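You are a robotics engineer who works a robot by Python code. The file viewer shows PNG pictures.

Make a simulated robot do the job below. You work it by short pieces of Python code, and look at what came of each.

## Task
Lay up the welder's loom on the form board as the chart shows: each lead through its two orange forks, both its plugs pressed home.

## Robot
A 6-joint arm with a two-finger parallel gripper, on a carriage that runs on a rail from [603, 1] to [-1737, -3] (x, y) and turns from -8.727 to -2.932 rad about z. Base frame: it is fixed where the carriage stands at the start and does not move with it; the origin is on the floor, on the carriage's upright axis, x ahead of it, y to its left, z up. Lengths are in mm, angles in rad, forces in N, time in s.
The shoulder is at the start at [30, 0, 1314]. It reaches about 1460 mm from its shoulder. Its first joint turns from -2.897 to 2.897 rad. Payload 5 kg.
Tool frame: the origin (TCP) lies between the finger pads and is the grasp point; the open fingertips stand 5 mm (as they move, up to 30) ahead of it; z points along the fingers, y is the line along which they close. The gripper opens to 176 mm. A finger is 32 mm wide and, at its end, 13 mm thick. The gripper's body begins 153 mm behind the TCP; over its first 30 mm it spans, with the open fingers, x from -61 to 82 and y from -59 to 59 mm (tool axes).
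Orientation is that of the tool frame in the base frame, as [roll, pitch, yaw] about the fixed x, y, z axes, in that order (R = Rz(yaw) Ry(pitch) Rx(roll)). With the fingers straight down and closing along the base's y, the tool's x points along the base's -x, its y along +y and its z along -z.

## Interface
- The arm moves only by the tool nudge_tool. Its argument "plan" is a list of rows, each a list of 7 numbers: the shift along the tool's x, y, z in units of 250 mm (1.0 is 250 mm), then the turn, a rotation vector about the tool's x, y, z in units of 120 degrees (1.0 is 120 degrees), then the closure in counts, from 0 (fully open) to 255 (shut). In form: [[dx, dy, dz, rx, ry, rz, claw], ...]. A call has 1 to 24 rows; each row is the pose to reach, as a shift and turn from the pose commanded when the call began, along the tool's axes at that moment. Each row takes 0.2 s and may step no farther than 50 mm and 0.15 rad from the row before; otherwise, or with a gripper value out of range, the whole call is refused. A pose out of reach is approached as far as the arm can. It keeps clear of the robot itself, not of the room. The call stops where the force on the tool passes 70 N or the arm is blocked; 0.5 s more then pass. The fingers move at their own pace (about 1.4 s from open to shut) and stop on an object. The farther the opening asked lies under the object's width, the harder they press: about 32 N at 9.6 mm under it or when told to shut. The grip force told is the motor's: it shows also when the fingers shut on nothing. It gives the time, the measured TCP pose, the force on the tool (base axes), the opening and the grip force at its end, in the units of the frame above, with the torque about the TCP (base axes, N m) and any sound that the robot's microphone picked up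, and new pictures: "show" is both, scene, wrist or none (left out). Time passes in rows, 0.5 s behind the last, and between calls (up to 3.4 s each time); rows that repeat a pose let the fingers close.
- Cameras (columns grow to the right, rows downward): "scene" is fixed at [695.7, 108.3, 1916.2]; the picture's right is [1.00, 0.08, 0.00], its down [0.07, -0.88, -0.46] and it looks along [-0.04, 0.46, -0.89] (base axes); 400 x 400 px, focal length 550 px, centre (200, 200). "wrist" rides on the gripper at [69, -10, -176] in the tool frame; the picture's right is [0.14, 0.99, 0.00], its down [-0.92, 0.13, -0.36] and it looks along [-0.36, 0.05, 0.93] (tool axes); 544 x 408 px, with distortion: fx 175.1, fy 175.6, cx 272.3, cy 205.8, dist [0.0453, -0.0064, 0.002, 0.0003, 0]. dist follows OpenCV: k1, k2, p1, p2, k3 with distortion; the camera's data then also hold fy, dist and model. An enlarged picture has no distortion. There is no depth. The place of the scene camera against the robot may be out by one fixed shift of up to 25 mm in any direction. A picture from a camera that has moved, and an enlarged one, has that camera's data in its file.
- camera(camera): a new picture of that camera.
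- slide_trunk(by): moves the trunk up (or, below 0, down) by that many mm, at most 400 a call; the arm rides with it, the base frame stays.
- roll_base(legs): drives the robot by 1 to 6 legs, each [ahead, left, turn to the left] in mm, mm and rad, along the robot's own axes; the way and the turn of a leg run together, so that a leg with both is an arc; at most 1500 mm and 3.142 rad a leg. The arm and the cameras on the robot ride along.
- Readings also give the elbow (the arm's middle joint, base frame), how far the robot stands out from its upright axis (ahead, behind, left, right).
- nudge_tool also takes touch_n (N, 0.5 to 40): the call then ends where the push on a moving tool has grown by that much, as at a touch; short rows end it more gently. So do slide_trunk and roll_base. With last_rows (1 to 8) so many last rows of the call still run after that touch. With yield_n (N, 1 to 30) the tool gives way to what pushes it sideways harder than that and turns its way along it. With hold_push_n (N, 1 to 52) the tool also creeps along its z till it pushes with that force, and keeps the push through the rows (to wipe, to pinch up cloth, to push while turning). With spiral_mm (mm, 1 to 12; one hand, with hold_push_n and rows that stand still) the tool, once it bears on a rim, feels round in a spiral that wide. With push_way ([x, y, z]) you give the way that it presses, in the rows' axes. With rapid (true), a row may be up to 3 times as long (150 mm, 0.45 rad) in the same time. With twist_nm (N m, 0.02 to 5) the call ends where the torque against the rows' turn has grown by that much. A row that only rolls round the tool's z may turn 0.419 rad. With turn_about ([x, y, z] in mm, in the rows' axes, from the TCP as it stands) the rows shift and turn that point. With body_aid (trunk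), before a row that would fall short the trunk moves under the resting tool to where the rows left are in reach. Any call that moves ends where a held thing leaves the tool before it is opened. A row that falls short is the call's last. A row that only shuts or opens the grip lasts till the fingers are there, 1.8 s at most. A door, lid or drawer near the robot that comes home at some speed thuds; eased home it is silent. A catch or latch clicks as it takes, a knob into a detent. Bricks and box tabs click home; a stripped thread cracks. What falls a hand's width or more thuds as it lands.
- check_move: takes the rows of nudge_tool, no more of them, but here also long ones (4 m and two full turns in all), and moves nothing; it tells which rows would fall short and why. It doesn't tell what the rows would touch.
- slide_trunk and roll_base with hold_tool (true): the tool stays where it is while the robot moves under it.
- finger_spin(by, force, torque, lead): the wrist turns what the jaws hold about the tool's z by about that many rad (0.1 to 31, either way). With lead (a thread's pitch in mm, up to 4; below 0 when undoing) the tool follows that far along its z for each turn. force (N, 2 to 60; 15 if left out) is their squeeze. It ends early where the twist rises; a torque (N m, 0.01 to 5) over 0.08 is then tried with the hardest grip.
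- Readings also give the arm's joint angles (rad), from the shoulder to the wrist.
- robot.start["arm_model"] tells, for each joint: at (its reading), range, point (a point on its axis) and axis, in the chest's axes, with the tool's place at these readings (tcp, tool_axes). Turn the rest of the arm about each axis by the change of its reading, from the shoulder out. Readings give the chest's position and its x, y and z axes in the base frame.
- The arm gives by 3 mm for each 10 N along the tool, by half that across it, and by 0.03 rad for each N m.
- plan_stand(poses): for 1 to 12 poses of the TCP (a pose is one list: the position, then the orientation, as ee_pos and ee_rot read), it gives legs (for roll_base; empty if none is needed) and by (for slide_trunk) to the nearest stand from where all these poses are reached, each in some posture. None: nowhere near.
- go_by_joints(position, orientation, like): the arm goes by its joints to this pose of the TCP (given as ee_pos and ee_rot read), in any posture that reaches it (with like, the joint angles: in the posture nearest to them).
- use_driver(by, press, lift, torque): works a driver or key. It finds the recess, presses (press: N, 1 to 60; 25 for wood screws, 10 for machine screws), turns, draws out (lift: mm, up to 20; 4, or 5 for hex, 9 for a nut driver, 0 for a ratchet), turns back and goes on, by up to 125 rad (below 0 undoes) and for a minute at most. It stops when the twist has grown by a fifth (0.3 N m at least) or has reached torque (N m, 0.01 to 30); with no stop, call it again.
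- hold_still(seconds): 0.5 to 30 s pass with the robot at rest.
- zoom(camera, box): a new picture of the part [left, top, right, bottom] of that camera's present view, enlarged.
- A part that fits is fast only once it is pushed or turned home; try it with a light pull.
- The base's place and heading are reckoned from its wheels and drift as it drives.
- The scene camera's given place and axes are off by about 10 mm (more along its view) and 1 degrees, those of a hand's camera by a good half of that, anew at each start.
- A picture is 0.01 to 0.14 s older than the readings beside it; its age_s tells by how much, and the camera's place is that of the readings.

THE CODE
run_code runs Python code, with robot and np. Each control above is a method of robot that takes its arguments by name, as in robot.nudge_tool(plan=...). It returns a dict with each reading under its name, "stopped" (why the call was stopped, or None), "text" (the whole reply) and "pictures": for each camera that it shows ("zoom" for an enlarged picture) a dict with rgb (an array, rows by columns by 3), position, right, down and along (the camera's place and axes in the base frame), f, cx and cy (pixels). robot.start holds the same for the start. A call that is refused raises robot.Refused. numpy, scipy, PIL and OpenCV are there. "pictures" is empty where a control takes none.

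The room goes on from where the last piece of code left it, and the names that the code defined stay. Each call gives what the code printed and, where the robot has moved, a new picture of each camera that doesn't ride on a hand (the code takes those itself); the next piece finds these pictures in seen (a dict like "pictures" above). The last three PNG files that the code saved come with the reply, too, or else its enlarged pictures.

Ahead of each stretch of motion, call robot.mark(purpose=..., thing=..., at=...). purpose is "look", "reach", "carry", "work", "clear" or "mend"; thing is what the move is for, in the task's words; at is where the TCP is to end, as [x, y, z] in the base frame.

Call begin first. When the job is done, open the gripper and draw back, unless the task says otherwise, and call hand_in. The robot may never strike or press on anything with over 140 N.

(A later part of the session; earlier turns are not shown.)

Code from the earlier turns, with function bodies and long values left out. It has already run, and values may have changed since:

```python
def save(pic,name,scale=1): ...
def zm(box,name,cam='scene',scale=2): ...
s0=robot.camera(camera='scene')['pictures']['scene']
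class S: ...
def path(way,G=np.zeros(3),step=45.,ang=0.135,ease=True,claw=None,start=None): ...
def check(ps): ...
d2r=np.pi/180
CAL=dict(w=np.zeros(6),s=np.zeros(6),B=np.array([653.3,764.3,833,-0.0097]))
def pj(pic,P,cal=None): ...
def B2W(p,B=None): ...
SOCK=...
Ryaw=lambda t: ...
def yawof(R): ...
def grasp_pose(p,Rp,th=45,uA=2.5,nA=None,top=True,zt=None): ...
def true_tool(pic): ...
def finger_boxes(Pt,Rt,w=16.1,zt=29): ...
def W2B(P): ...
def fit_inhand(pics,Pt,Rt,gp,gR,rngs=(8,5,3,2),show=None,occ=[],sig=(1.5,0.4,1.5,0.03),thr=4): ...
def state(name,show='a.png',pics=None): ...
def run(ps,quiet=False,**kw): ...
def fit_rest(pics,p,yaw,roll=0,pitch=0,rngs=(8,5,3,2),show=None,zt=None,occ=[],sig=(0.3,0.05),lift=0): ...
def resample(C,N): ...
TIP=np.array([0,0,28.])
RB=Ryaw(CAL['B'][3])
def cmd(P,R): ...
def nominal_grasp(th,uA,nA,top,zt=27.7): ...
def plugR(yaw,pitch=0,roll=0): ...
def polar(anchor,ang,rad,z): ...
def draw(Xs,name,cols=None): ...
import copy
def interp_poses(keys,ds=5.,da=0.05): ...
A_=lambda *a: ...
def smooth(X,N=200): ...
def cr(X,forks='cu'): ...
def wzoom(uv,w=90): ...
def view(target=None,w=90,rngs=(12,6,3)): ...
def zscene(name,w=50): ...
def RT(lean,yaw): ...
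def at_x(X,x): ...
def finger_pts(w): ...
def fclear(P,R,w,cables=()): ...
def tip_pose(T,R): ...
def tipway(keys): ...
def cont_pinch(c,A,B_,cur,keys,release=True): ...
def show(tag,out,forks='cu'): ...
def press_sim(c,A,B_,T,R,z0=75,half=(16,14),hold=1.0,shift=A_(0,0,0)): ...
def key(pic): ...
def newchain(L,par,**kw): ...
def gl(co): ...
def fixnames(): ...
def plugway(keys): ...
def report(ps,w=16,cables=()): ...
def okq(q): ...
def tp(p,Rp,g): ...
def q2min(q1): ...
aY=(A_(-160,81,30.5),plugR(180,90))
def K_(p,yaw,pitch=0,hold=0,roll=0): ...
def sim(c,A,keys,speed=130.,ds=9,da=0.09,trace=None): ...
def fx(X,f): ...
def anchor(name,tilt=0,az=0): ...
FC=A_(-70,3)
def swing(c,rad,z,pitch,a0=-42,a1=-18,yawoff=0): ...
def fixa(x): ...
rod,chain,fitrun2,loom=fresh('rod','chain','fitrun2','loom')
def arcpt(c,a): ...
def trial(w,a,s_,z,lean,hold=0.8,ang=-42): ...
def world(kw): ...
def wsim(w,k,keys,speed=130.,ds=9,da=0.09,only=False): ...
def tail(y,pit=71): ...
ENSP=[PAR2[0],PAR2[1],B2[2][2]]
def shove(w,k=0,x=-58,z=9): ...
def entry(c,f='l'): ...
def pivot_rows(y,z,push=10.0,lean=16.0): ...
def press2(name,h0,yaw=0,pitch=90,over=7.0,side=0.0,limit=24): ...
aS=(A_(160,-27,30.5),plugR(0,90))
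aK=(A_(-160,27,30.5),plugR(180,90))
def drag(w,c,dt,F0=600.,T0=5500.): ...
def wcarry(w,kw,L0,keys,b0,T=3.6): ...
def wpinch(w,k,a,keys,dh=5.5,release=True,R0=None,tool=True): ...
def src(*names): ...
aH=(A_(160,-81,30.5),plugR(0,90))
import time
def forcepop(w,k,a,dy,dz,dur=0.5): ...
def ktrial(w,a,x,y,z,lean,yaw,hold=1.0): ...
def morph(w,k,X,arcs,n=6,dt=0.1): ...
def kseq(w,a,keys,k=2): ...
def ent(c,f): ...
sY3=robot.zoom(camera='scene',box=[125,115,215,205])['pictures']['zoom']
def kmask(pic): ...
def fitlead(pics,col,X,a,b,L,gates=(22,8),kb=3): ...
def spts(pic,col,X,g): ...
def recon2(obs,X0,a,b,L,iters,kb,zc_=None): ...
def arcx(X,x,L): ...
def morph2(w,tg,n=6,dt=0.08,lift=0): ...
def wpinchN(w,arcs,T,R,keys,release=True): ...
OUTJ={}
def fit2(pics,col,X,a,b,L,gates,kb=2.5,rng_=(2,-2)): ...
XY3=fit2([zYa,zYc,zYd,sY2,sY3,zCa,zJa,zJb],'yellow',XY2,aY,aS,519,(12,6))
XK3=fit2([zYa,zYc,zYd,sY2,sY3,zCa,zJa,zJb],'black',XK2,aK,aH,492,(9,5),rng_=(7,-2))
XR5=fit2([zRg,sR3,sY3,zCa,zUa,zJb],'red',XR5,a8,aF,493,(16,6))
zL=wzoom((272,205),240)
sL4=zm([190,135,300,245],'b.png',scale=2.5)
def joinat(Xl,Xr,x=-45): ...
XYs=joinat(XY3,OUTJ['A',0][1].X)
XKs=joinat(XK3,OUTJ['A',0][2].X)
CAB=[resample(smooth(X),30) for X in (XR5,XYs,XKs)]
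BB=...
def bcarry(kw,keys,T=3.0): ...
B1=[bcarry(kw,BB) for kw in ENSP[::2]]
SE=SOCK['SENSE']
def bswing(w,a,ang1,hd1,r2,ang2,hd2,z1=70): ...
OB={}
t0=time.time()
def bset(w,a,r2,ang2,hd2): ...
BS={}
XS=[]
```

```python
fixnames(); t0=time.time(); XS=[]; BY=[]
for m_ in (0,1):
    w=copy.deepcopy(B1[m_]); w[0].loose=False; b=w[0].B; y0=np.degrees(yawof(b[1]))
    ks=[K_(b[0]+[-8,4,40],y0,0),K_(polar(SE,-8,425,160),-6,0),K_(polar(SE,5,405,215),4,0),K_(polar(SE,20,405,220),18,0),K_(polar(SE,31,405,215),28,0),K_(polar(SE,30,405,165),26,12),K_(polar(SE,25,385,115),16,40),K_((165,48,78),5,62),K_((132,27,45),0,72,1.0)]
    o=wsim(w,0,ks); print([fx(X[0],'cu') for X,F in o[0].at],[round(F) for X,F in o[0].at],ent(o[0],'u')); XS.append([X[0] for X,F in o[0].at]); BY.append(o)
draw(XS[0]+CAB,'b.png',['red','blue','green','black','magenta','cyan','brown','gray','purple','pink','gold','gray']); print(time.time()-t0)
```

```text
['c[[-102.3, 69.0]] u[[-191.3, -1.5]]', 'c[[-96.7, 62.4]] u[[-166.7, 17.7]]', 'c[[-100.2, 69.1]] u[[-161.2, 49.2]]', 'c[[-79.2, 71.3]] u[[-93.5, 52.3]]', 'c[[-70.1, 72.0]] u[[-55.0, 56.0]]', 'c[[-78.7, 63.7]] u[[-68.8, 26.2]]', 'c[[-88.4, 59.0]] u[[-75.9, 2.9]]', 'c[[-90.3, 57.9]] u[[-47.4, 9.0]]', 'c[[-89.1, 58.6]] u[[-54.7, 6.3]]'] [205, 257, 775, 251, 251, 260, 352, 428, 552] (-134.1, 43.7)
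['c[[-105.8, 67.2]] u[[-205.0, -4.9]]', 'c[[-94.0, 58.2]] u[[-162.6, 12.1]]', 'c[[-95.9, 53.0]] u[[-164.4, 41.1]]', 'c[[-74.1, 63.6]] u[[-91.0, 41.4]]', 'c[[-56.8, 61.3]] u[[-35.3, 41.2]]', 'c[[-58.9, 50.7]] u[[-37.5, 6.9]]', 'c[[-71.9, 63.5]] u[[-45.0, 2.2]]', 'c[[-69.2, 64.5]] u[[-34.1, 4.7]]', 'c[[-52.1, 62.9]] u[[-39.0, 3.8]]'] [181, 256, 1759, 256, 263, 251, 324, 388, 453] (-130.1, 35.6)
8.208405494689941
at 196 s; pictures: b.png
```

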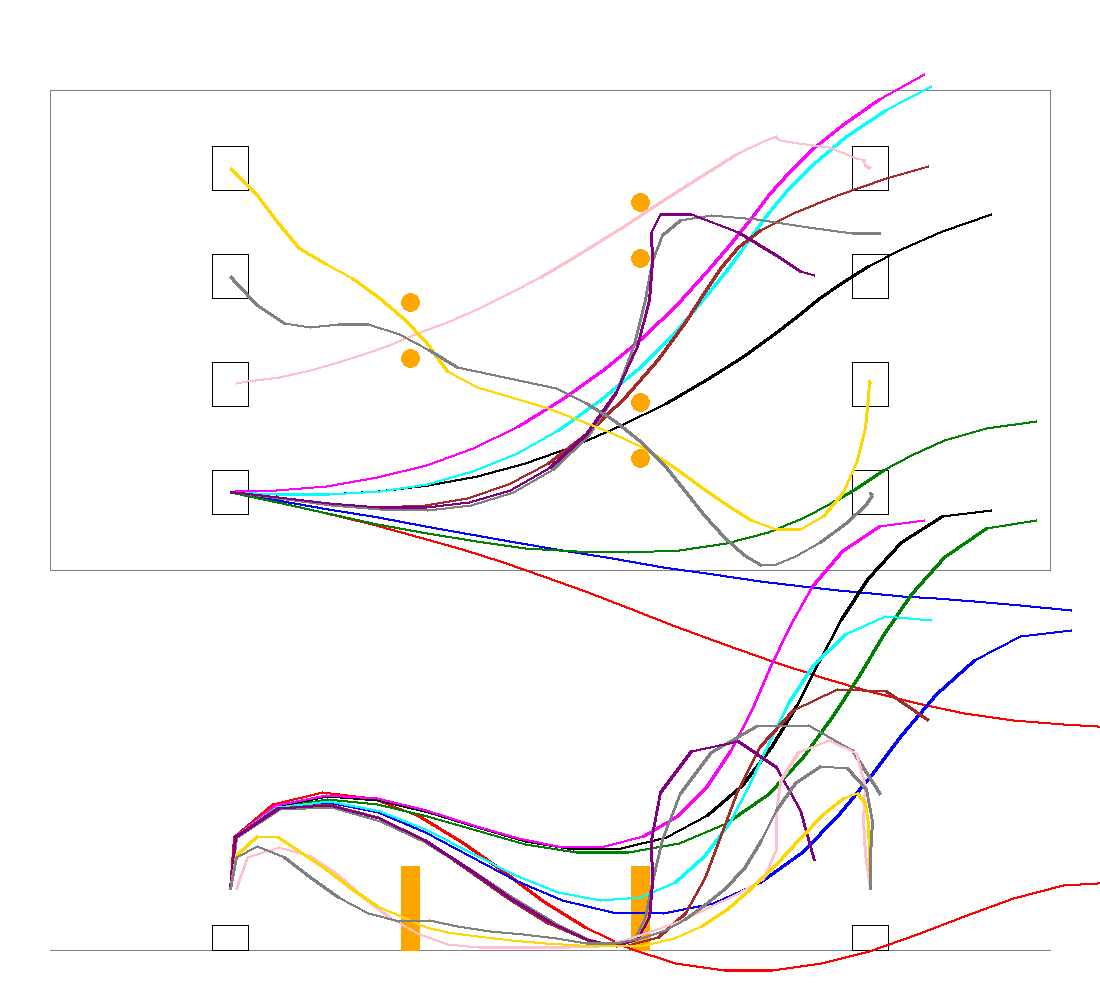

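```python
fixnames(); t0=time.time(); XS={}; BY={}
def mind(c,Cs): return [round(min(rod.cap_sdf(smooth(X,80),C[:-1],C[1:],2)[0].min() for X in c.tr)-2,1) for C in Cs]
LOOPS=[C[C[:,0]>85] for C in CAB]
for tag,r_,z_,a1 in (('a',425,255,36),('b',440,235,36),('c',440,235,41)):
  for m_ in (0,1):
    w=copy.deepcopy(B1[m_]); w[0].loose=False; b=w[0].B; y0=np.degrees(yawof(b[1]))
    ks=[K_(b[0]+[-6,3,40],y0,0),K_(polar(SE,-13,445,170),-8,-8),K_(polar(SE,-3,r_,z_+12),0,-15),K_(polar(SE,18,r_,z_+12),18,-15),K_(polar(SE,a1,r_,z_),a1,-12),K_(polar(SE,a1-2,r_+12,z_-55),a1-5,0),K_(polar(SE,a1-8,440,140),20,20),K_((215,66,100),8,45),K_((165,40,68),2,64),K_((132,27,45),0,72,1.0)]
    o=wsim(w,0,ks); print(tag,m_,[fx(X[0],'u') for X,F in o[0].at[3:]],fx(o[0].X,'c'),max(round(F) for X,F in o[0].at),mind(o[0],LOOPS)); XS[tag,m_]=[X[0] for X,F in o[0].at]; BY[tag,m_]=o
draw(XS['b',0][1:]+CAB,'b.png',['red','blue','green','black','magenta','cyan','brown','gray','purple','pink','gold','gray']); print(time.time()-t0)
```

```text
a 0 ['u[[-79.9, 106.8]]', 'u[[-9.3, 111.0]]', 'u[[-21.1, 71.5]]', 'u[[-50.8, 36.5]]', 'u[[-77.0, 3.4]]', 'u[[-40.7, 12.6]]', 'u[[-47.7, 9.5]]'] c[[-89.3, 58.6]] 562 [np.float64(8.1), np.float64(39.1), np.float64(14.1)]
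a 1 ['u[[-73.2, 99.2]]', 'u[[3.0, 102.4]]', 'u[[-4.6, 60.9]]', 'u[[-31.3, 22.0]]', 'u[[-31.9, 2.7]]', 'u[[-25.4, 4.3]]', 'u[[-26.3, 4.5]]'] c[[-18.7, 43.1]] 402 [np.float64(-0.8), np.float64(33.9), np.float64(8.7)]
b 0 ['u[[-76.8, 104.2]]', 'u[[-4.4, 106.0]]', 'u[[-14.6, 70.2]]', 'u[[-49.9, 36.3]]', 'u[[-77.0, 3.4]]', 'u[[-40.7, 12.6]]', 'u[[-47.7, 9.5]]'] c[[-89.3, 58.6]] 562 [np.float64(5.3), np.float64(37.3), np.float64(11.6)]
b 1 ['u[[-71.8, 95.7]]', 'u[[5.0, 96.6]]', 'u[[-2.6, 58.9]]', 'u[[4.1, 31.8]]', 'u[[-1.3, 5.6]]', 'u[[4.9, 11.0]]', 'u[[4.5, 11.1]]'] c[[0.8, 34.6]] 407 [np.float64(-0.3), np.float64(31.8), np.float64(6.2)]
c 0 ['u[[-76.8, 104.2]]', 'u[[24.0, 114.6]]', 'u[[12.0, 75.6]]', 'u[[-19.5, 41.4]]', 'u[[-77.2, 3.3]]', 'u[[-41.2, 12.2]]', 'u[[-48.3, 9.1]]'] c[[-89.2, 58.7]] 560 [np.float64(1.8), np.float64(37.3), np.float64(11.6)]
c 1 ['u[[-71.8, 95.7]]', 'u[[34.1, 105.3]]', 'u[[25.0, 64.2]]', 'u[[22.7, 30.8]]', 'u[[36.8, 22.1]]', 'u[[54.8, 41.6]]', 'u[[54.8, 51.7]]'] c[[86.5, 5.2]] 396 [np.float64(-0.8), np.float64(31.8), np.float64(6.2)]
24.756001234054565
at 196 s; pictures: b.png
```

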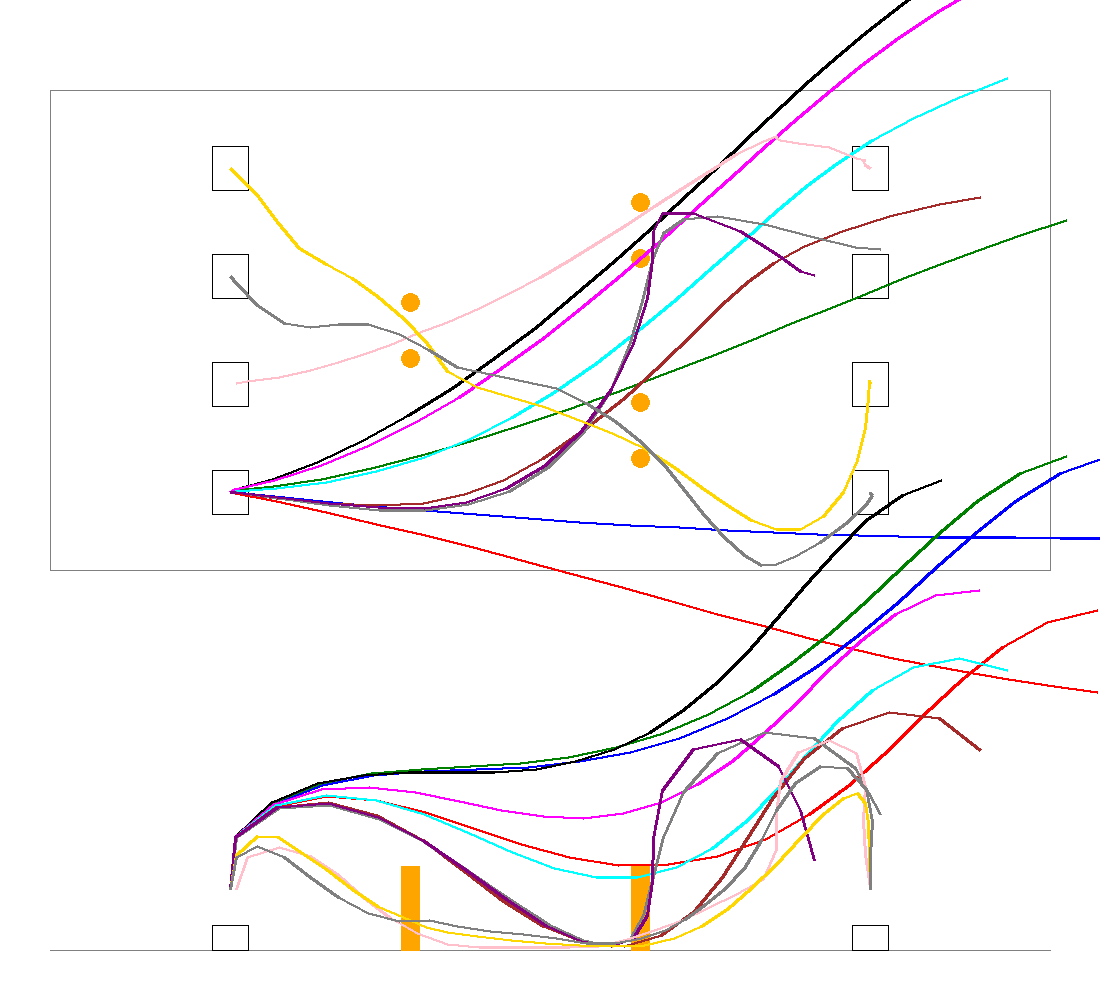

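```python
fixnames(); t0=time.time(); XS={}; BY={}
def btail(pv=92): return [K_((133,27,39.6),0,72),K_((136.5,27,33.6),0,72),K_((146,27,34.5),0,pv,1.5),K_((146,27,48),0,pv-1),K_((160,27,45.5),0,90,1.5),K_((160,27,30.5),0,90,3)]
for tag,mids in (('a',[K_(polar(SE,16,420,235),16,-8),K_(polar(SE,25,410,195),22,10),K_((180,68,130),14,38),K_((145,40,78),4,62)]),
                 ('b',[K_(polar(SE,18,425,240),18,-8),K_(polar(SE,31,420,200),30,8),K_((180,95,140),22,36),K_((145,48,85),6,62)])):
  for m_ in (0,1):
    w=copy.deepcopy(B1[m_]); w[0].loose=False; b=w[0].B; y0=np.degrees(yawof(b[1]))
    ks=[K_(b[0]+[-6,3,40],y0,0),K_(polar(SE,-13,445,170),-8,-8),K_(polar(SE,-3,432,245),0,-12)]+mids+[K_((132,27,45),0,72,1.0)]+btail()
    o=wsim(w,0,ks); print(tag,m_,[fx(X[0],'u') for X,F in o[0].at[4:9]],fx(o[0].X,'cu'),max(round(F) for X,F in o[0].at),mind(o[0],LOOPS)); XS[tag,m_]=[X[0] for X,F in o[0].at]; BY[tag,m_]=o
draw([o[0].X for o in BY.values()]+CAB,'b.png',['blue','cyan','green','magenta','pink','gold','gray']); print(time.time()-t0)
draw(XS['a',0][2:9]+CAB,'a.png',['red','blue','green','black','magenta','cyan','brown','pink','gold','gray'])
```

```text
a 0 ['u[[-81.8, 46.2]]', 'u[[-71.1, 5.4]]', 'u[[5.9, 82.7]]', 'u[[12.4, 78.9]]', 'u[[13.2, 75.2]]'] c[[-93.7, 52.2]] u[[-36.3, 30.1]] 425 [np.float64(29.5), np.float64(36.1), np.float64(10.1)]
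a 1 ['u[[-54.4, 32.4]]', 'u[[-44.2, 2.5]]', 'u[[-35.1, 5.2]]', 'u[[-35.7, 5.5]]', 'u[[-35.6, 5.5]]'] c[[-61.5, 62.6]] u[[-26.8, 16.4]] 446 [np.float64(29.4), np.float64(30.3), np.float64(4.4)]
b 0 ['u[[-56.0, 60.4]]', 'u[[-78.5, 14.5]]', 'u[[-4.3, 88.1]]', 'u[[6.0, 81.6]]', 'u[[7.0, 77.9]]'] c[[-100.6, 53.6]] u[[-40.8, 32.4]] 432 [np.float64(17.5), np.float64(36.1), np.float64(10.1)]
b 1 ['u[[-30.3, 46.4]]', 'u[[-38.9, 4.2]]', 'u[[-31.3, 5.4]]', 'u[[-31.8, 5.8]]', 'u[[-31.7, 5.8]]'] c[[-38.4, 55.4]] u[[-24.4, 13.3]] 425 [np.float64(17.5), np.float64(30.3), np.float64(4.4)]
17.06471276283264
at 196 s; pictures: b.png, a.png
```

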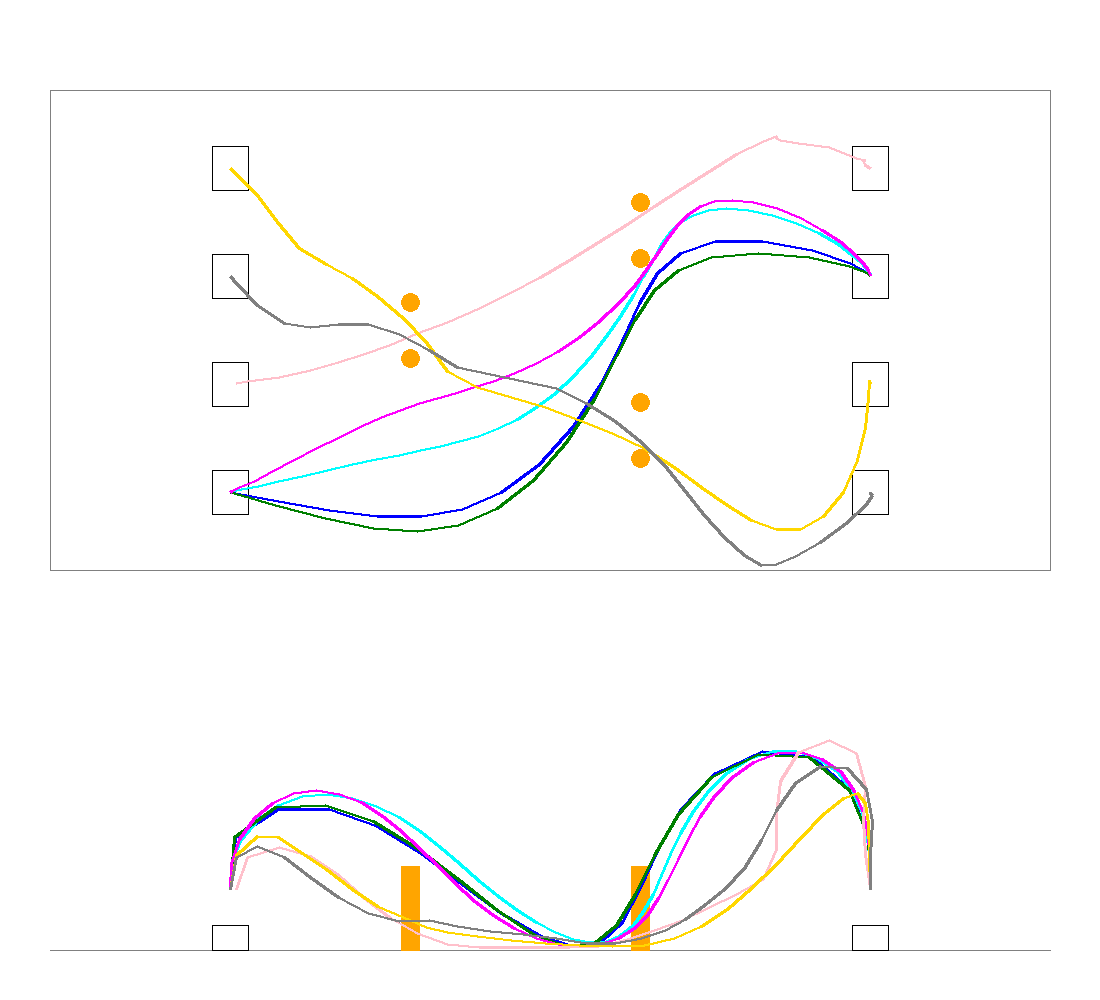

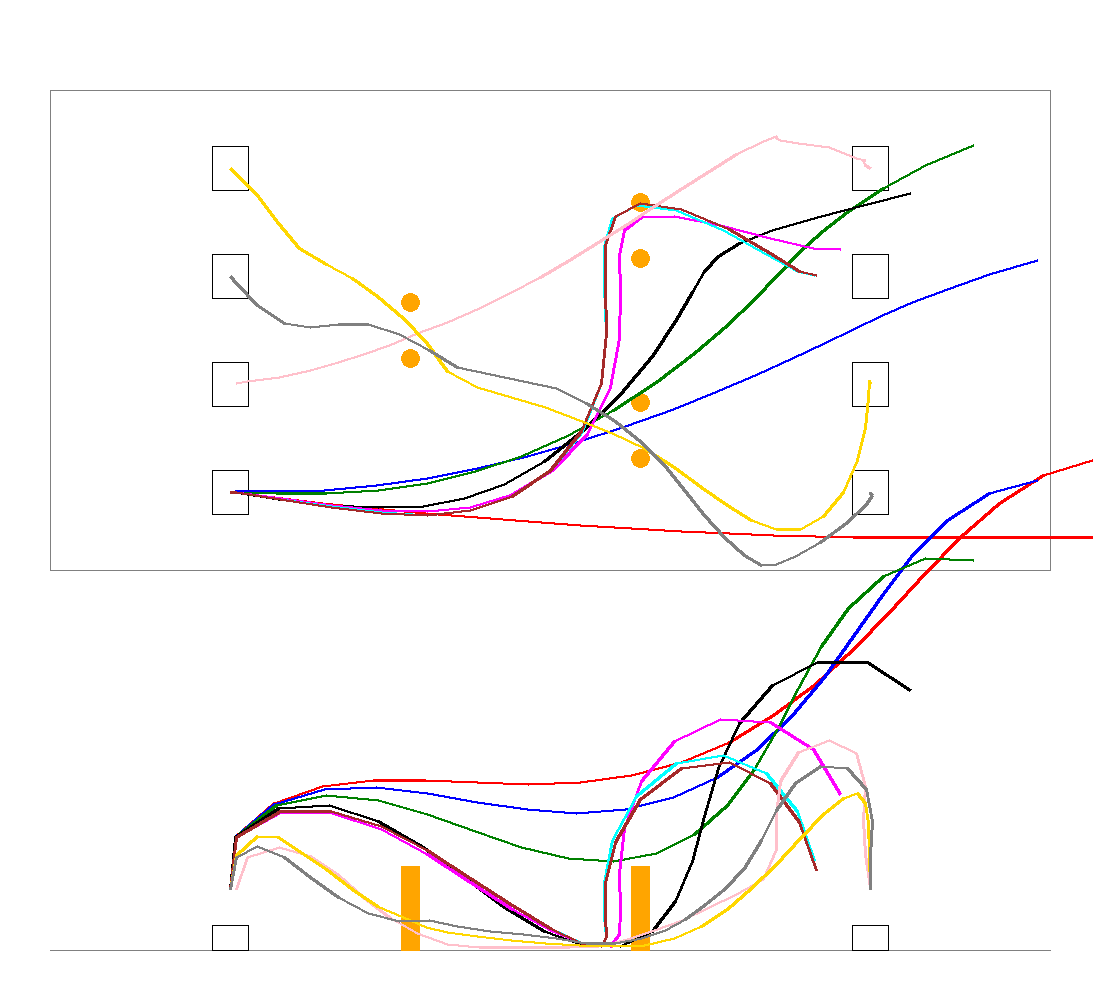

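```python
fixnames(); t0=time.time(); OC={}
def cswing(w,a,p1,hd1,p2,hd2,z1=68,sl2=0):
    p,sl_,hd_=arcpt(w[0],a); p1=A_(*p1,z1); p2=A_(*p2,3); m=(p+p1)/2; m=A_(*SE,0)+np.r_[(m[:2]-SE)/np.linalg.norm(m[:2]-SE)*np.linalg.norm(p1[:2]-SE),z1]
    keys=[(m,RT(2,(hd1+hd_)/2),0.6),(p1,RT(0,hd1),0.6),((p1+p2)/2,RT(0,(hd1*2+hd2)/3),0.6),(p2,RT(sl2,hd2),0.6),(p2,RT(sl2,hd2),1.5)]
    return wpinch(w,0,a,keys)
for par in [(88,(-118,-48),46,(-123,-60),46),(88,(-118,-48),54,(-122,-62),50),(100,(-110,-43),48,(-115,-57),50),(100,(-110,-43),56,(-115,-57),50)]:
    for k in (('a',0),('b',1)):
        o=cswing(BY[k],*par); c=o[0]; OC[par,k]=o
        print(par,k,'entry',ent(c,'c'),'held',fx(c.held,'cu'),'after',fx(c.X,'cu'))
print(time.time()-t0)
draw([o[0].X for o in OC.values()]+CAB,'a.png',['blue','cyan','green','magenta','purple','brown','olive','black','pink','gold','gray'])
```

```text
(88, (-118, -48), 46, (-123, -60), 46) ('a', 0) entry (-24.4, 41.8) held c[[-21.9, 12.4]] u[[-79.8, 32.0]] after c[[-18.5, 19.3]] u[[-79.5, 31.9]]
(88, (-118, -48), 46, (-123, -60), 46) ('b', 1) entry (-7.7, 38.0) held c[[1.4, 19.2]] u[[42.6, 73.6]] after c[[1.6, 19.3]] u[[57.1, 33.6]]
(88, (-118, -48), 54, (-122, -62), 50) ('a', 0) entry (-20.6, 43.5) held c[[-22.1, 12.0]] u[[-80.1, 32.2]] after c[[-18.7, 24.3]] u[[-79.8, 32.4]]
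(88, (-118, -48), 54, (-122, -62), 50) ('b', 1) entry (-9.5, 42.7) held c[[1.8, 19.9]] u[[39.7, 76.6]] after c[[2.0, 19.3]] u[[55.9, 34.2]]
(100, (-110, -43), 48, (-115, -57), 50) ('a', 0) entry (-3.0, 41.1) held c[[-0.0, 19.3]] u[[23.6, 88.8]] after c[[2.7, 16.1]] u[[42.3, 46.3]]
(100, (-110, -43), 48, (-115, -57), 50) ('b', 1) entry (-9.4, 43.8) held c[[0.2, 19.5]] u[[36.2, 79.3]] after c[[1.6, 19.2]] u[[52.4, 35.6]]
(100, (-110, -43), 56, (-115, -57), 50) ('a', 0) entry (3.8, 42.0) held c[[-0.3, 19.2]] u[[23.0, 89.6]] after c[[-0.9, 16.5]] u[[38.1, 50.7]]
(100, (-110, -43), 56, (-115, -57), 50) ('b', 1) entry (-4.2, 41.8) held c[[0.4, 19.6]] u[[36.4, 78.3]] after c[[1.6, 19.2]] u[[52.3, 35.5]]
13.325494766235352
at 196 s; pictures: a.png
```

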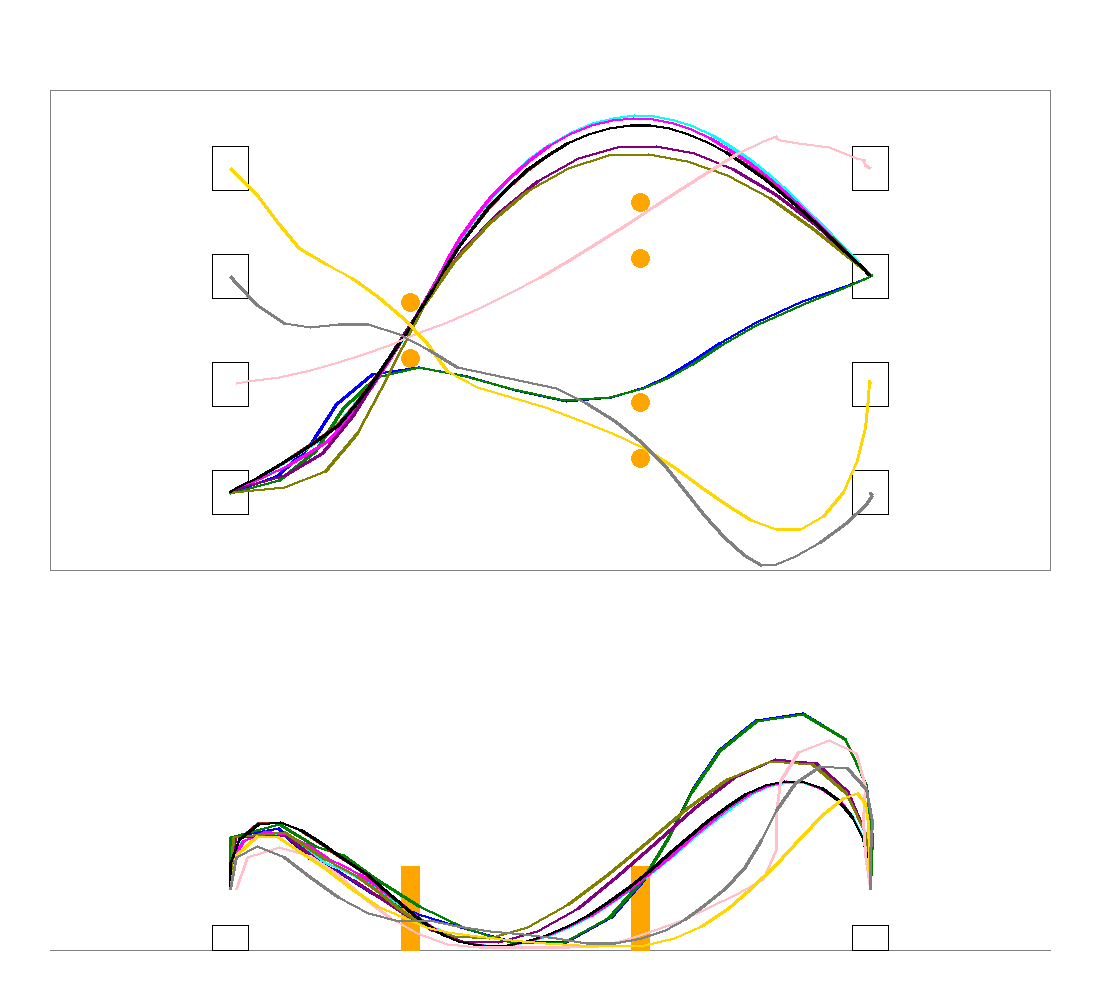

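```python
fixnames()
sL5=robot.zoom(camera='scene',box=[150,135,300,245])['pictures']['zoom']
XY4=fit2([zL,sL4,sY3][:2]+[sL5],'yellow',XYs,aY,aS,519,(14,6),rng_=(12,-2)); XK4=fit2([zL,sL4,sL5],'black',XKs,aK,aH,492,(12,5),rng_=(12,-2))
print(cr(XY4,'cl'),cr(XK4,'cl')); draw([XY4,XK4,XR5],'a.png',['gold','black','red'])
S.off=(A_(1.8,-1.3,0.7),np.eye(3))
pB=B2W((-227.7,-216.7,-6)); RBk=RB@plugR(180.3)
Pg,Rg=cmd(*grasp_pose(pB,RBk,45,3.0,3.8,True,zt=27.7)); pre=Pg-45*Rg[:,2]+[0,0,6]
R0_=RT(0,-30); T0=A_(93,-80,3.3)
way=tipway([(T0+[-6,-1,25],R0_),(T0+[-19,-3,64],R0_),(A_(20,-120,84),RT(12,-22)),(A_(-100,-195,66),RT(34,-7))])+[(pre+Rg@TIP,Rg)]
ps=path(way,G=TIP,step=42); cl=[172,172,172,180,190,200]+[207]*20; ps=[(p_,r_,c_) for (p_,r_,_),c_ in zip(ps,cl)]
print(fclear(S.P+S.off[0],S.R,58,[XY4,XK4])); report(ps,58,[XY4,XK4])
```

```text
{'c': [(-7.3, 29.2)], 'l': [(-7.6, 8.1)]} {'c': [(-2.2, 26.9)], 'l': [(-1.7, 8.3)]}
{'posts': np.float64(33.5), 'board': np.float64(2.8), 'cab0': np.float64(17.2), 'cab1': np.float64(8.3)}
[ 88. -81.  24.] 172 {'chart': 175, 'wall': 173, 'posts': 32, 'board': 24, 'table': 36} {'cab0': 20.3, 'cab1': 11.4} [0.06 1.67 0.   0.75 1.46]
[ 77. -82.  63.] 172 {'chart': 190, 'wall': 184, 'posts': 39, 'board': 63, 'table': 75} {'cab0': 31.7, 'cab1': 29.7} [0.05 1.67 0.   0.79 1.47]
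[ 53. -95.  78.] 172 {'chart': 207, 'wall': 185, 'posts': 38, 'board': 77, 'table': 89} {'cab0': 39.5, 'cab1': 44.1} [0.07 1.71 0.13 0.82 1.29]
[  22. -119.   84.] 180 {'chart': 231, 'wall': 192, 'posts': 45, 'board': 81, 'table': 93} {'cab0': 59.5, 'cab1': 59.2} [0.11 1.77 0.26 0.83 1.09]
[  -9. -141.   82.] 190 {'chart': 251, 'wall': 192, 'posts': 60, 'board': 77, 'table': 89} {'cab0': 82.9, 'cab1': 82.5} [0.14 1.81 0.37 0.88 0.91]
[ -42. -165.   77.] 200 {'chart': 274, 'wall': 185, 'posts': 92, 'board': 73, 'table': 82} {'cab0': 111.8, 'cab1': 110.2} [0.16 1.86 0.45 0.94 0.75]
[ -77. -186.   70.] 207 {'chart': 293, 'wall': 182, 'posts': 115, 'board': 70, 'table': 74} {'cab0': 132.9, 'cab1': 132.6} [0.18 1.9  0.51 0.99 0.61]
[-114. -199.   63.] 207 {'chart': 301, 'wall': 188, 'posts': 139, 'board': 69, 'table': 66} {'cab0': 143.7, 'cab1': 126.1} [0.18 1.94 0.56 1.04 0.51]
[-154. -209.   55.] 207 {'chart': 306, 'wall': 206, 'posts': 147, 'board': 67, 'table': 56} {'cab0': 142.9, 'cab1': 125.9} [0.16 1.98 0.6  1.06 0.44]
[-193. -215.   45.] 207 {'chart': 308, 'wall': 228, 'posts': 155, 'board': 65, 'table': 46} {'cab0': 147.5, 'cab1': 130.7} [0.14 2.01 0.64 1.08 0.38]
[-211. -217.   40.] 207 {'chart': 307, 'wall': 238, 'posts': 151, 'board': 63, 'table': 41} {'cab0': 147.0, 'cab1': 132.0} [0.12 2.02 0.65 1.09 0.35]
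every row is in reach
at 196 s; pictures: scene, a.png
```

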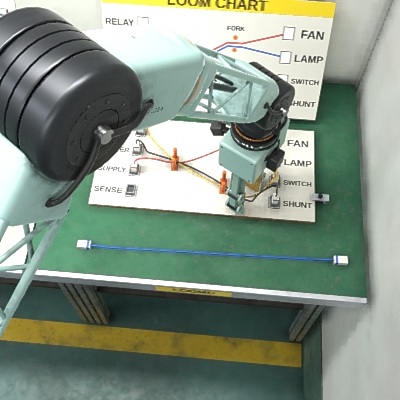

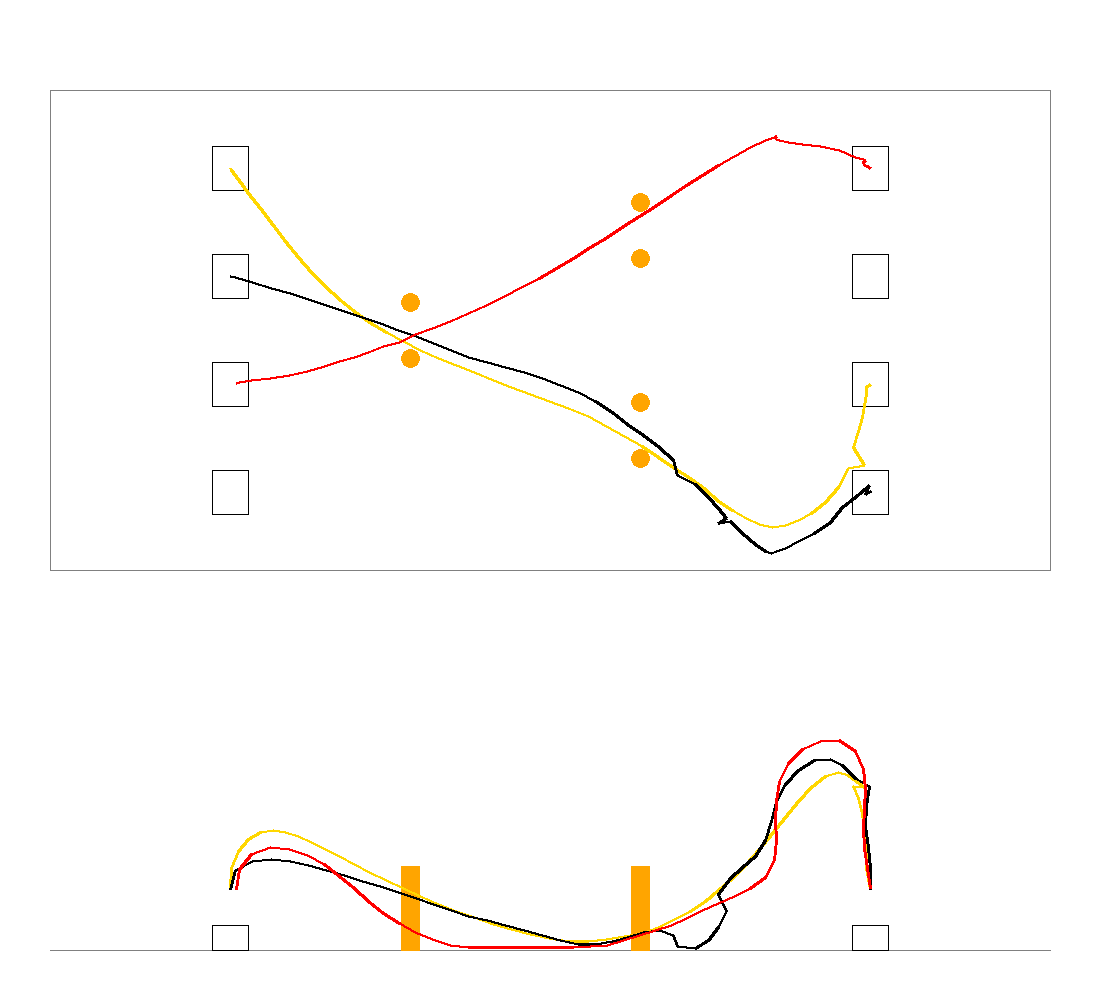

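```python
robot.mark(purpose='clear',thing='yellow and black leads',at=[float(v) for v in ps[2][0]])
r=run(ps[:3],quiet=True)
wp,zc,zs=view(); wpA2=wp; zCb=wzoom(pj(wp,B2W((-90,10,20)))[0],170); zLb=wzoom(pj(wp,B2W((70,-70,20)))[0],170); save(wp,'a.png',2)
robot.mark(purpose='reach',thing='left plug of the blue lead',at=[float(v) for v in Pg])
r=run(ps[3:])
wp,zc,zs=view(pB); Pt,Rt=true_tool(wp)
uv=pj(s0,pB)[0]; sz=robot.zoom(camera='scene',box=[float(uv[0]-33),float(uv[1]-33),float(uv[0]+33),float(uv[1]+33)])['pictures']['zoom']
pB2,RB2=fit_rest([zc,sz],pB,180.3*d2r,rngs=(14,8,5,3,2),show='w.png',occ=finger_boxes(Pt,Rt,w=33),sig=(0.05,0.02)); print(W2B(pB2))
s8=zm([110,80,330,260],'b.png',scale=2.5)
```

```text
view: n 327 med 0.24 inl 0.87 dv [-1.1   0.29 -1.06 -0.22  6.05  1.81]
true-cmd [ 1.31 -1.75 -1.04] [ 4.34 -1.21 -1.94] true-read [-0.72  0.15  1.02]
t 200.0 pos [471.1, 547.1, 892.3] rot [-3.137, -0.783, -3.134] F [-0.4, -0.5, 1.6] M [-0.05, 0.0, 0.05] w 33.7 gf 0.1 q [0.124, 0.707, 0.0, 2.023, 0.648, 1.087, 0.353] | stopped: None
    {"joints allow a turn about the tool's z of": [2.618, -3.316]}
   off cmd [ 2.38 -1.05 -0.13] [-0.19 -0.14  0.24]
view: n 155 med 0.13 inl 0.91 dv [-0.42  1.   -1.87  4.1   3.08  0.68]
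true-cmd [ 1.46 -1.82  1.08] [-0.66  2.67 -1.66] true-read [-0.92 -0.77  1.21]
plug [434.3  546.84 827.92] yaw,roll,pitch [179.96  -0.44   0.93] [(220, 0.23), (124, 0.86)]
[-227.63 -216.47   -5.49]
at 200 s; pictures: scene, a.png, w.png, b.png
```

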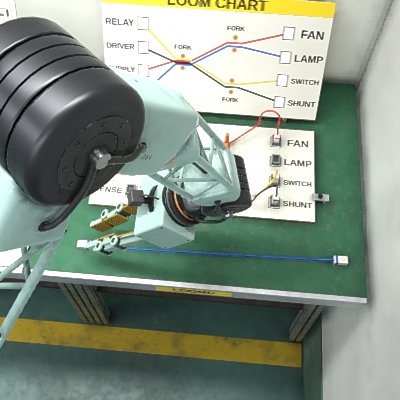

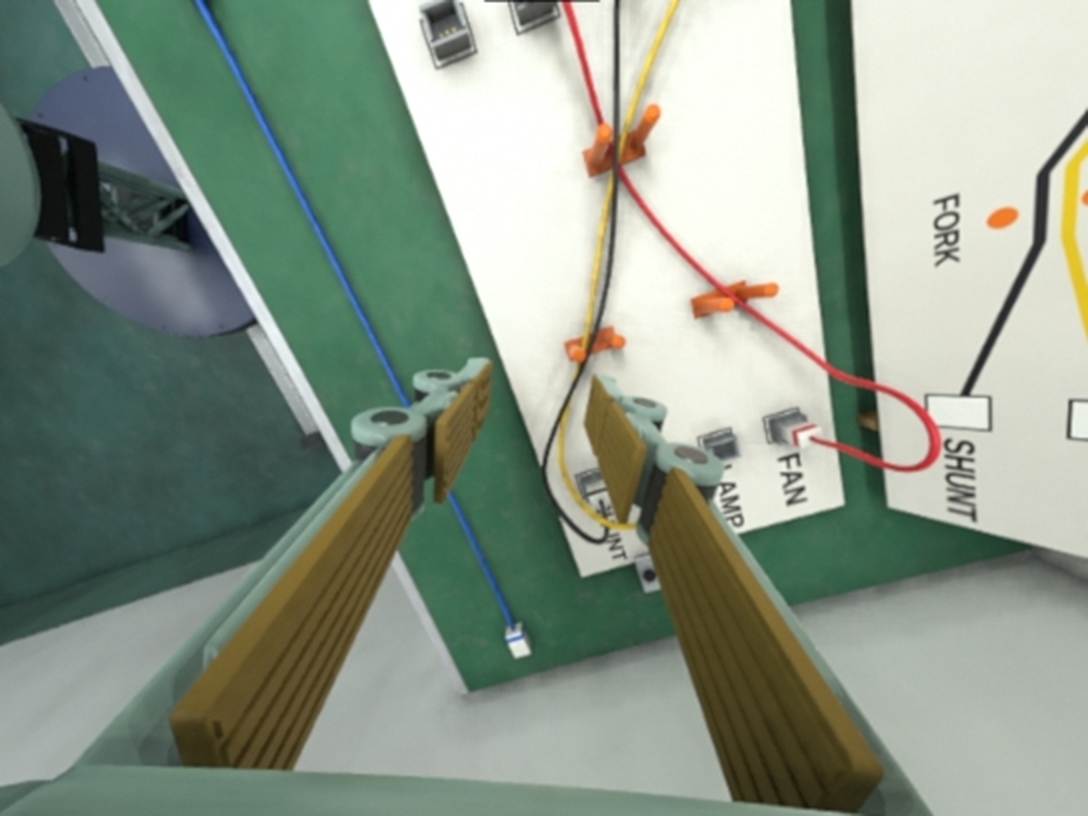

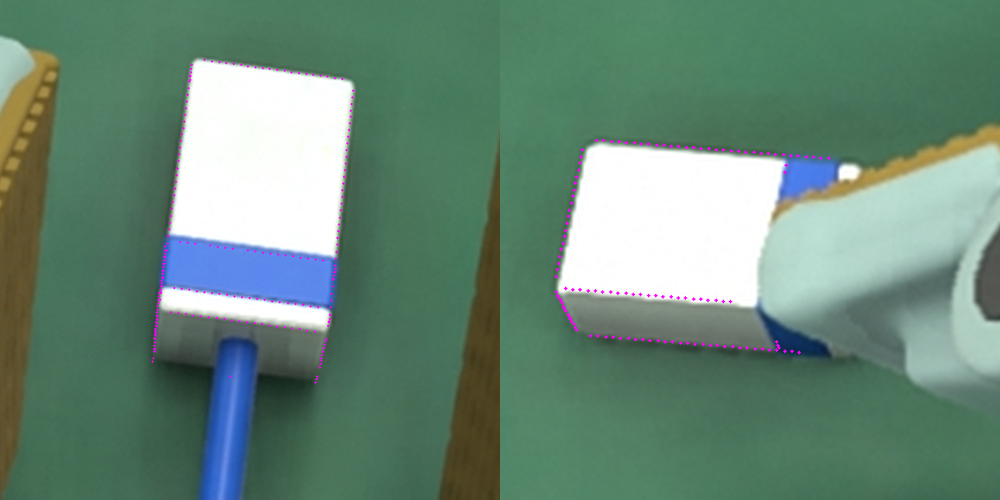

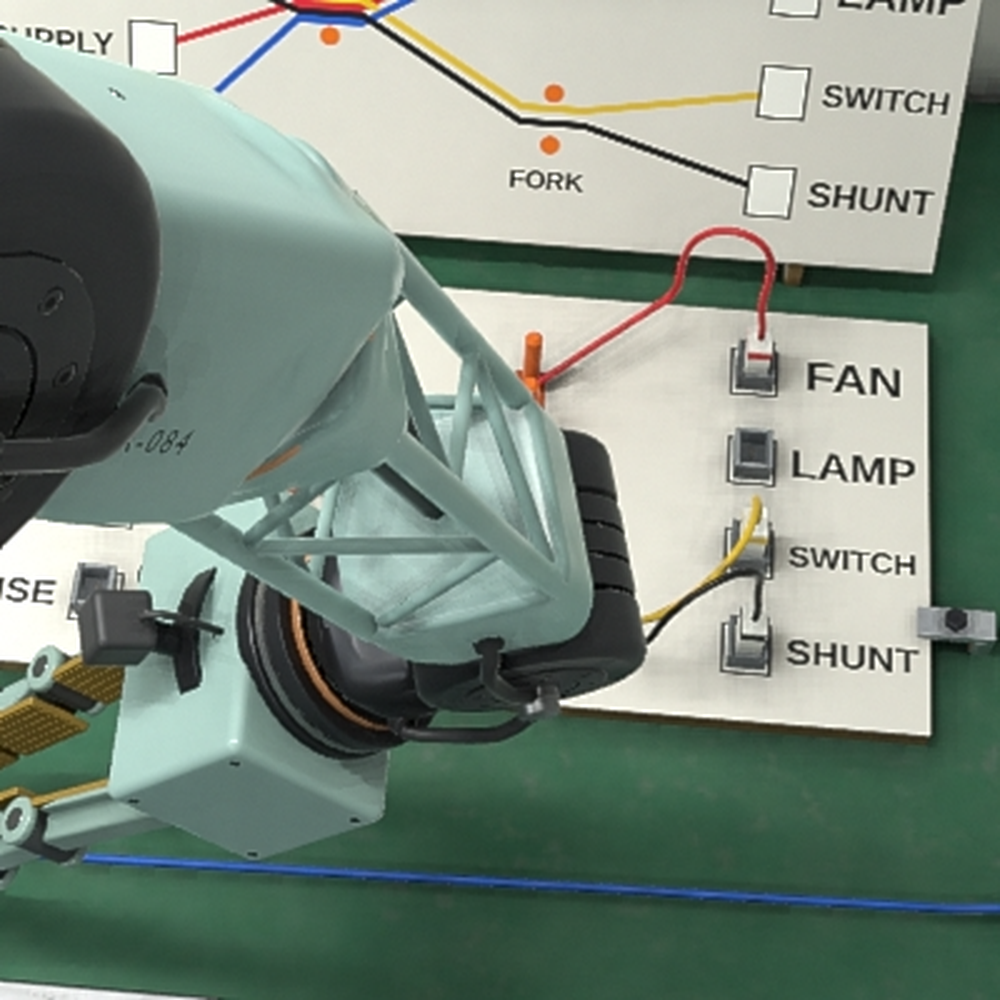

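```python
pB2[2]=CAL['B'][2]-6; RB2=Ryaw(180.0*d2r)
S.off=(A_(1.2,-1.8,0.6),np.eye(3))
Pg,Rg=cmd(*grasp_pose(pB2,RB2,45,3.0,3.8,True,zt=27.7))
ps=path([(Pg-9*Rg[:,2]+[0,0,2],Rg),(Pg,Rg)],step=16,claw=213); assert check(ps).startswith('every')
r=run(ps+[(Pg,Rg,255)]*2)
wp,zc,zs=view(); Pt,Rt=true_tool(wp)
S.gp,S.gR=nominal_grasp(45,3,3.8,True)
a_,g_=fit_inhand([zc],Pt,Rt,S.gp,S.gR,rngs=(14,8,5,3,2),show='a.png',sig=(1.5,0.4,1.0,0.01)); print('A in plug',g_.T@([-16,0,27.7]-a_)+[0,0,6],'plug',W2B(Pt+Rt@a_))
```

```text
t 202.3 pos [438.0, 548.0, 854.5] rot [3.14, -0.786, -3.138] F [0.2, -0.2, 0.9] M [-0.03, 0.0, -0.03] w 15.8 gf 31.4 q [0.089, 0.749, 0.0, 2.075, 0.717, 1.007, 0.293] | stopped: None
    {'mean force': [-0.23, -0.3, 0.48], "joints allow a turn about the tool's z of": [2.618, -3.316]}
   off cmd [ 0.42 -0.64 -0.21] [0.06 0.03 0.14]
view: n 160 med 0.05 inl 0.95 dv [0.46 0.69 0.4  3.88 1.14 1.73]
true-cmd [ 0.58 -0.57  0.7 ] [ 1.6   3.14 -0.48] true-read [0.15 0.07 0.91]
in hand: change [-0.8  -0.03  1.43] -0.38 deg [(107, np.float64(0.57))]
A in plug [ 3.36 -0.03  4.6 ] plug [-228.79 -215.22   -7.46]
at 202 s; pictures: scene, a.png
```

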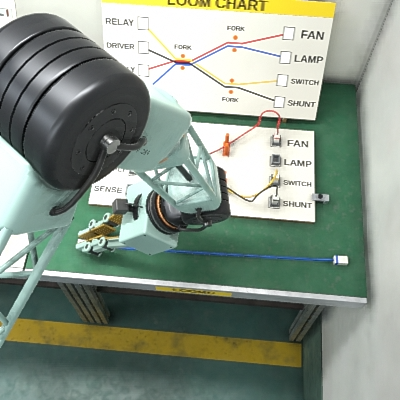

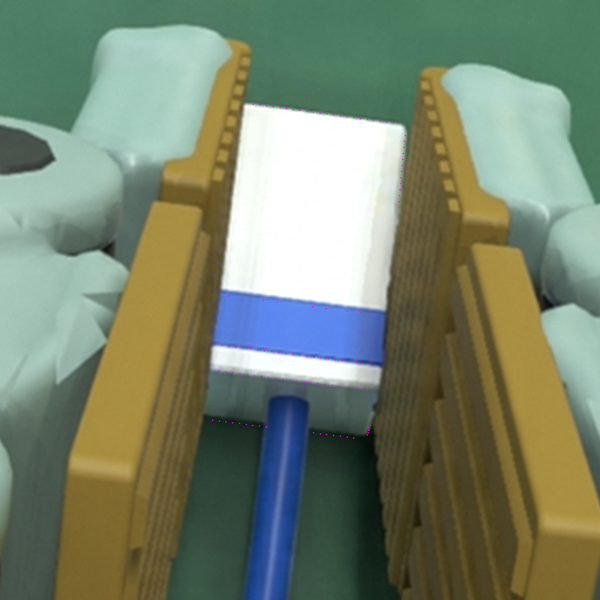

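```python
g0,_=nominal_grasp(45,3,3.8,True); S.gp,S.gR=(a_+g0)/2,g_.copy(); S.gp[1]=0; S.off=(A_(1.5,-0.8,1.0),np.eye(3))
ps=path(plugway(BB[1:]),G=S.gp,step=36,ang=0.125)
report(ps,16,[XR5])
assert check(ps).startswith('every')
robot.mark(purpose='carry',thing='left plug of the blue lead to the SENSE socket',at=[float(v) for v in ps[-1][0]])
r=run(ps)
wp,zc,zs=view(); Pt,Rt=true_tool(wp); sz=zscene('SENSE',66)
a_,g_=state('SENSE'); print('A in plug',g_.T@([-16,0,27.7]-a_)+[0,0,6]); sK=zm([110,80,360,330],'b.png',scale=2.5)
```

```text
[-241. -215.   20.] 255 {'chart': 317, 'wall': 278, 'posts': 157, 'board': 73, 'table': 22} {'cab0': 154.6} [0.08 2.08 0.69 0.99 0.33]
[-236. -215.   45.] 255 {'chart': 328, 'wall': 303, 'posts': 181, 'board': 83, 'table': 48} {'cab0': 157.9} [0.04 2.1  0.64 0.94 0.42]
[-232. -210.   58.] 255 {'chart': 327, 'wall': 335, 'posts': 202, 'board': 87, 'table': 62} {'cab0': 158.0} [-0.    2.12  0.58  0.86  0.51]
[-228. -203.   68.] 255 {'chart': 324, 'wall': 371, 'posts': 202, 'board': 89, 'table': 73} {'cab0': 155.8} [-0.05  2.13  0.5   0.78  0.63]
[-224. -194.   75.] 255 {'chart': 318, 'wall': 410, 'posts': 199, 'board': 90, 'table': 82} {'cab0': 151.5} [-0.11  2.14  0.4   0.7   0.77]
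[-220. -184.   79.] 255 {'chart': 312, 'wall': 439, 'posts': 195, 'board': 89, 'table': 88} {'cab0': 146.2} [-0.17  2.15  0.26  0.63  0.95]
[-215. -174.   81.] 255 {'chart': 304, 'wall': 461, 'posts': 191, 'board': 88, 'table': 92} {'cab0': 138.8} [-0.24  2.15  0.08  0.57  1.16]
[-210. -165.   81.] 255 {'chart': 295, 'wall': 482, 'posts': 182, 'board': 85, 'table': 92} {'cab0': 129.5} [-0.3   2.16 -0.13  0.54  1.41]
[-204. -155.   81.] 255 {'chart': 285, 'wall': 502, 'posts': 172, 'board': 82, 'table': 90} {'cab0': 119.8} [-0.37  2.16 -0.37  0.53  1.68]
[-198. -144.   81.] 255 {'chart': 274, 'wall': 523, 'posts': 162, 'board': 78, 'table': 88} {'cab0': 109.0} [-0.43  2.16 -0.6   0.56  1.94]
[-192. -132.   80.] 255 {'chart': 261, 'wall': 536, 'posts': 151, 'board': 74, 'table': 86} {'cab0': 97.0} [-0.49  2.15 -0.79  0.62  2.16]
[-185. -118.   79.] 255 {'chart': 246, 'wall': 530, 'posts': 138, 'board': 71, 'table': 83} {'cab0': 83.7} [-0.54  2.14 -0.94  0.69  2.34]
[-177.  -98.   71.] 255 {'chart': 223, 'wall': 522, 'posts': 119, 'board': 61, 'table': 73} {'cab0': 61.5} [-0.58  2.11 -1.07  0.78  2.49]
[-170.  -83.   47.] 255 {'chart': 199, 'wall': 516, 'posts': 100, 'board': 36, 'table': 48} {'cab0': 37.0} [-0.61  2.09 -1.17  0.85  2.62]
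[-169.  -81.   32.] 255 {'chart': 193, 'wall': 516, 'posts': 97, 'board': 21, 'table': 33} {'cab0': 31.9} [-0.62  2.09 -1.2   0.85  2.66]
every row is in reach
t 205.8 pos [474.3, 682.3, 883.9] rot [3.14, 0.782, -3.138] F [-1.1, -0.5, -1.0] M [0.02, 0.0, 0.05] w 15.8 gf 31.5 q [-0.614, 0.696, 0.0, 2.091, -1.21, 0.853, 2.665] | stopped: None
    {"joints allow a turn about the tool's z of": [0.349, -5.585]}
   off cmd [ 2.71 -0.87 -0.9 ] [ 0.07 -0.18  0.19]
view: n 580 med 0.24 inl 0.89 dv [ 0.37  0.22  0.35 -2.23 -0.88  1.08]
true-cmd [ 2.81 -0.51 -0.14] [ 3.41 -7.04  2.54] true-read [0.1  0.35 0.75]
in hand: change [ 0.6   0.11 -0.66] 1.1 deg [(70, np.float64(0.49)), (206, np.float64(0.23))]
nose rel socket rim [0.12 0.58 6.1 ] dir [-0.7   0.19]
A in plug [3.58 0.11 2.86]
at 206 s; pictures: scene, a.png, b.png
```

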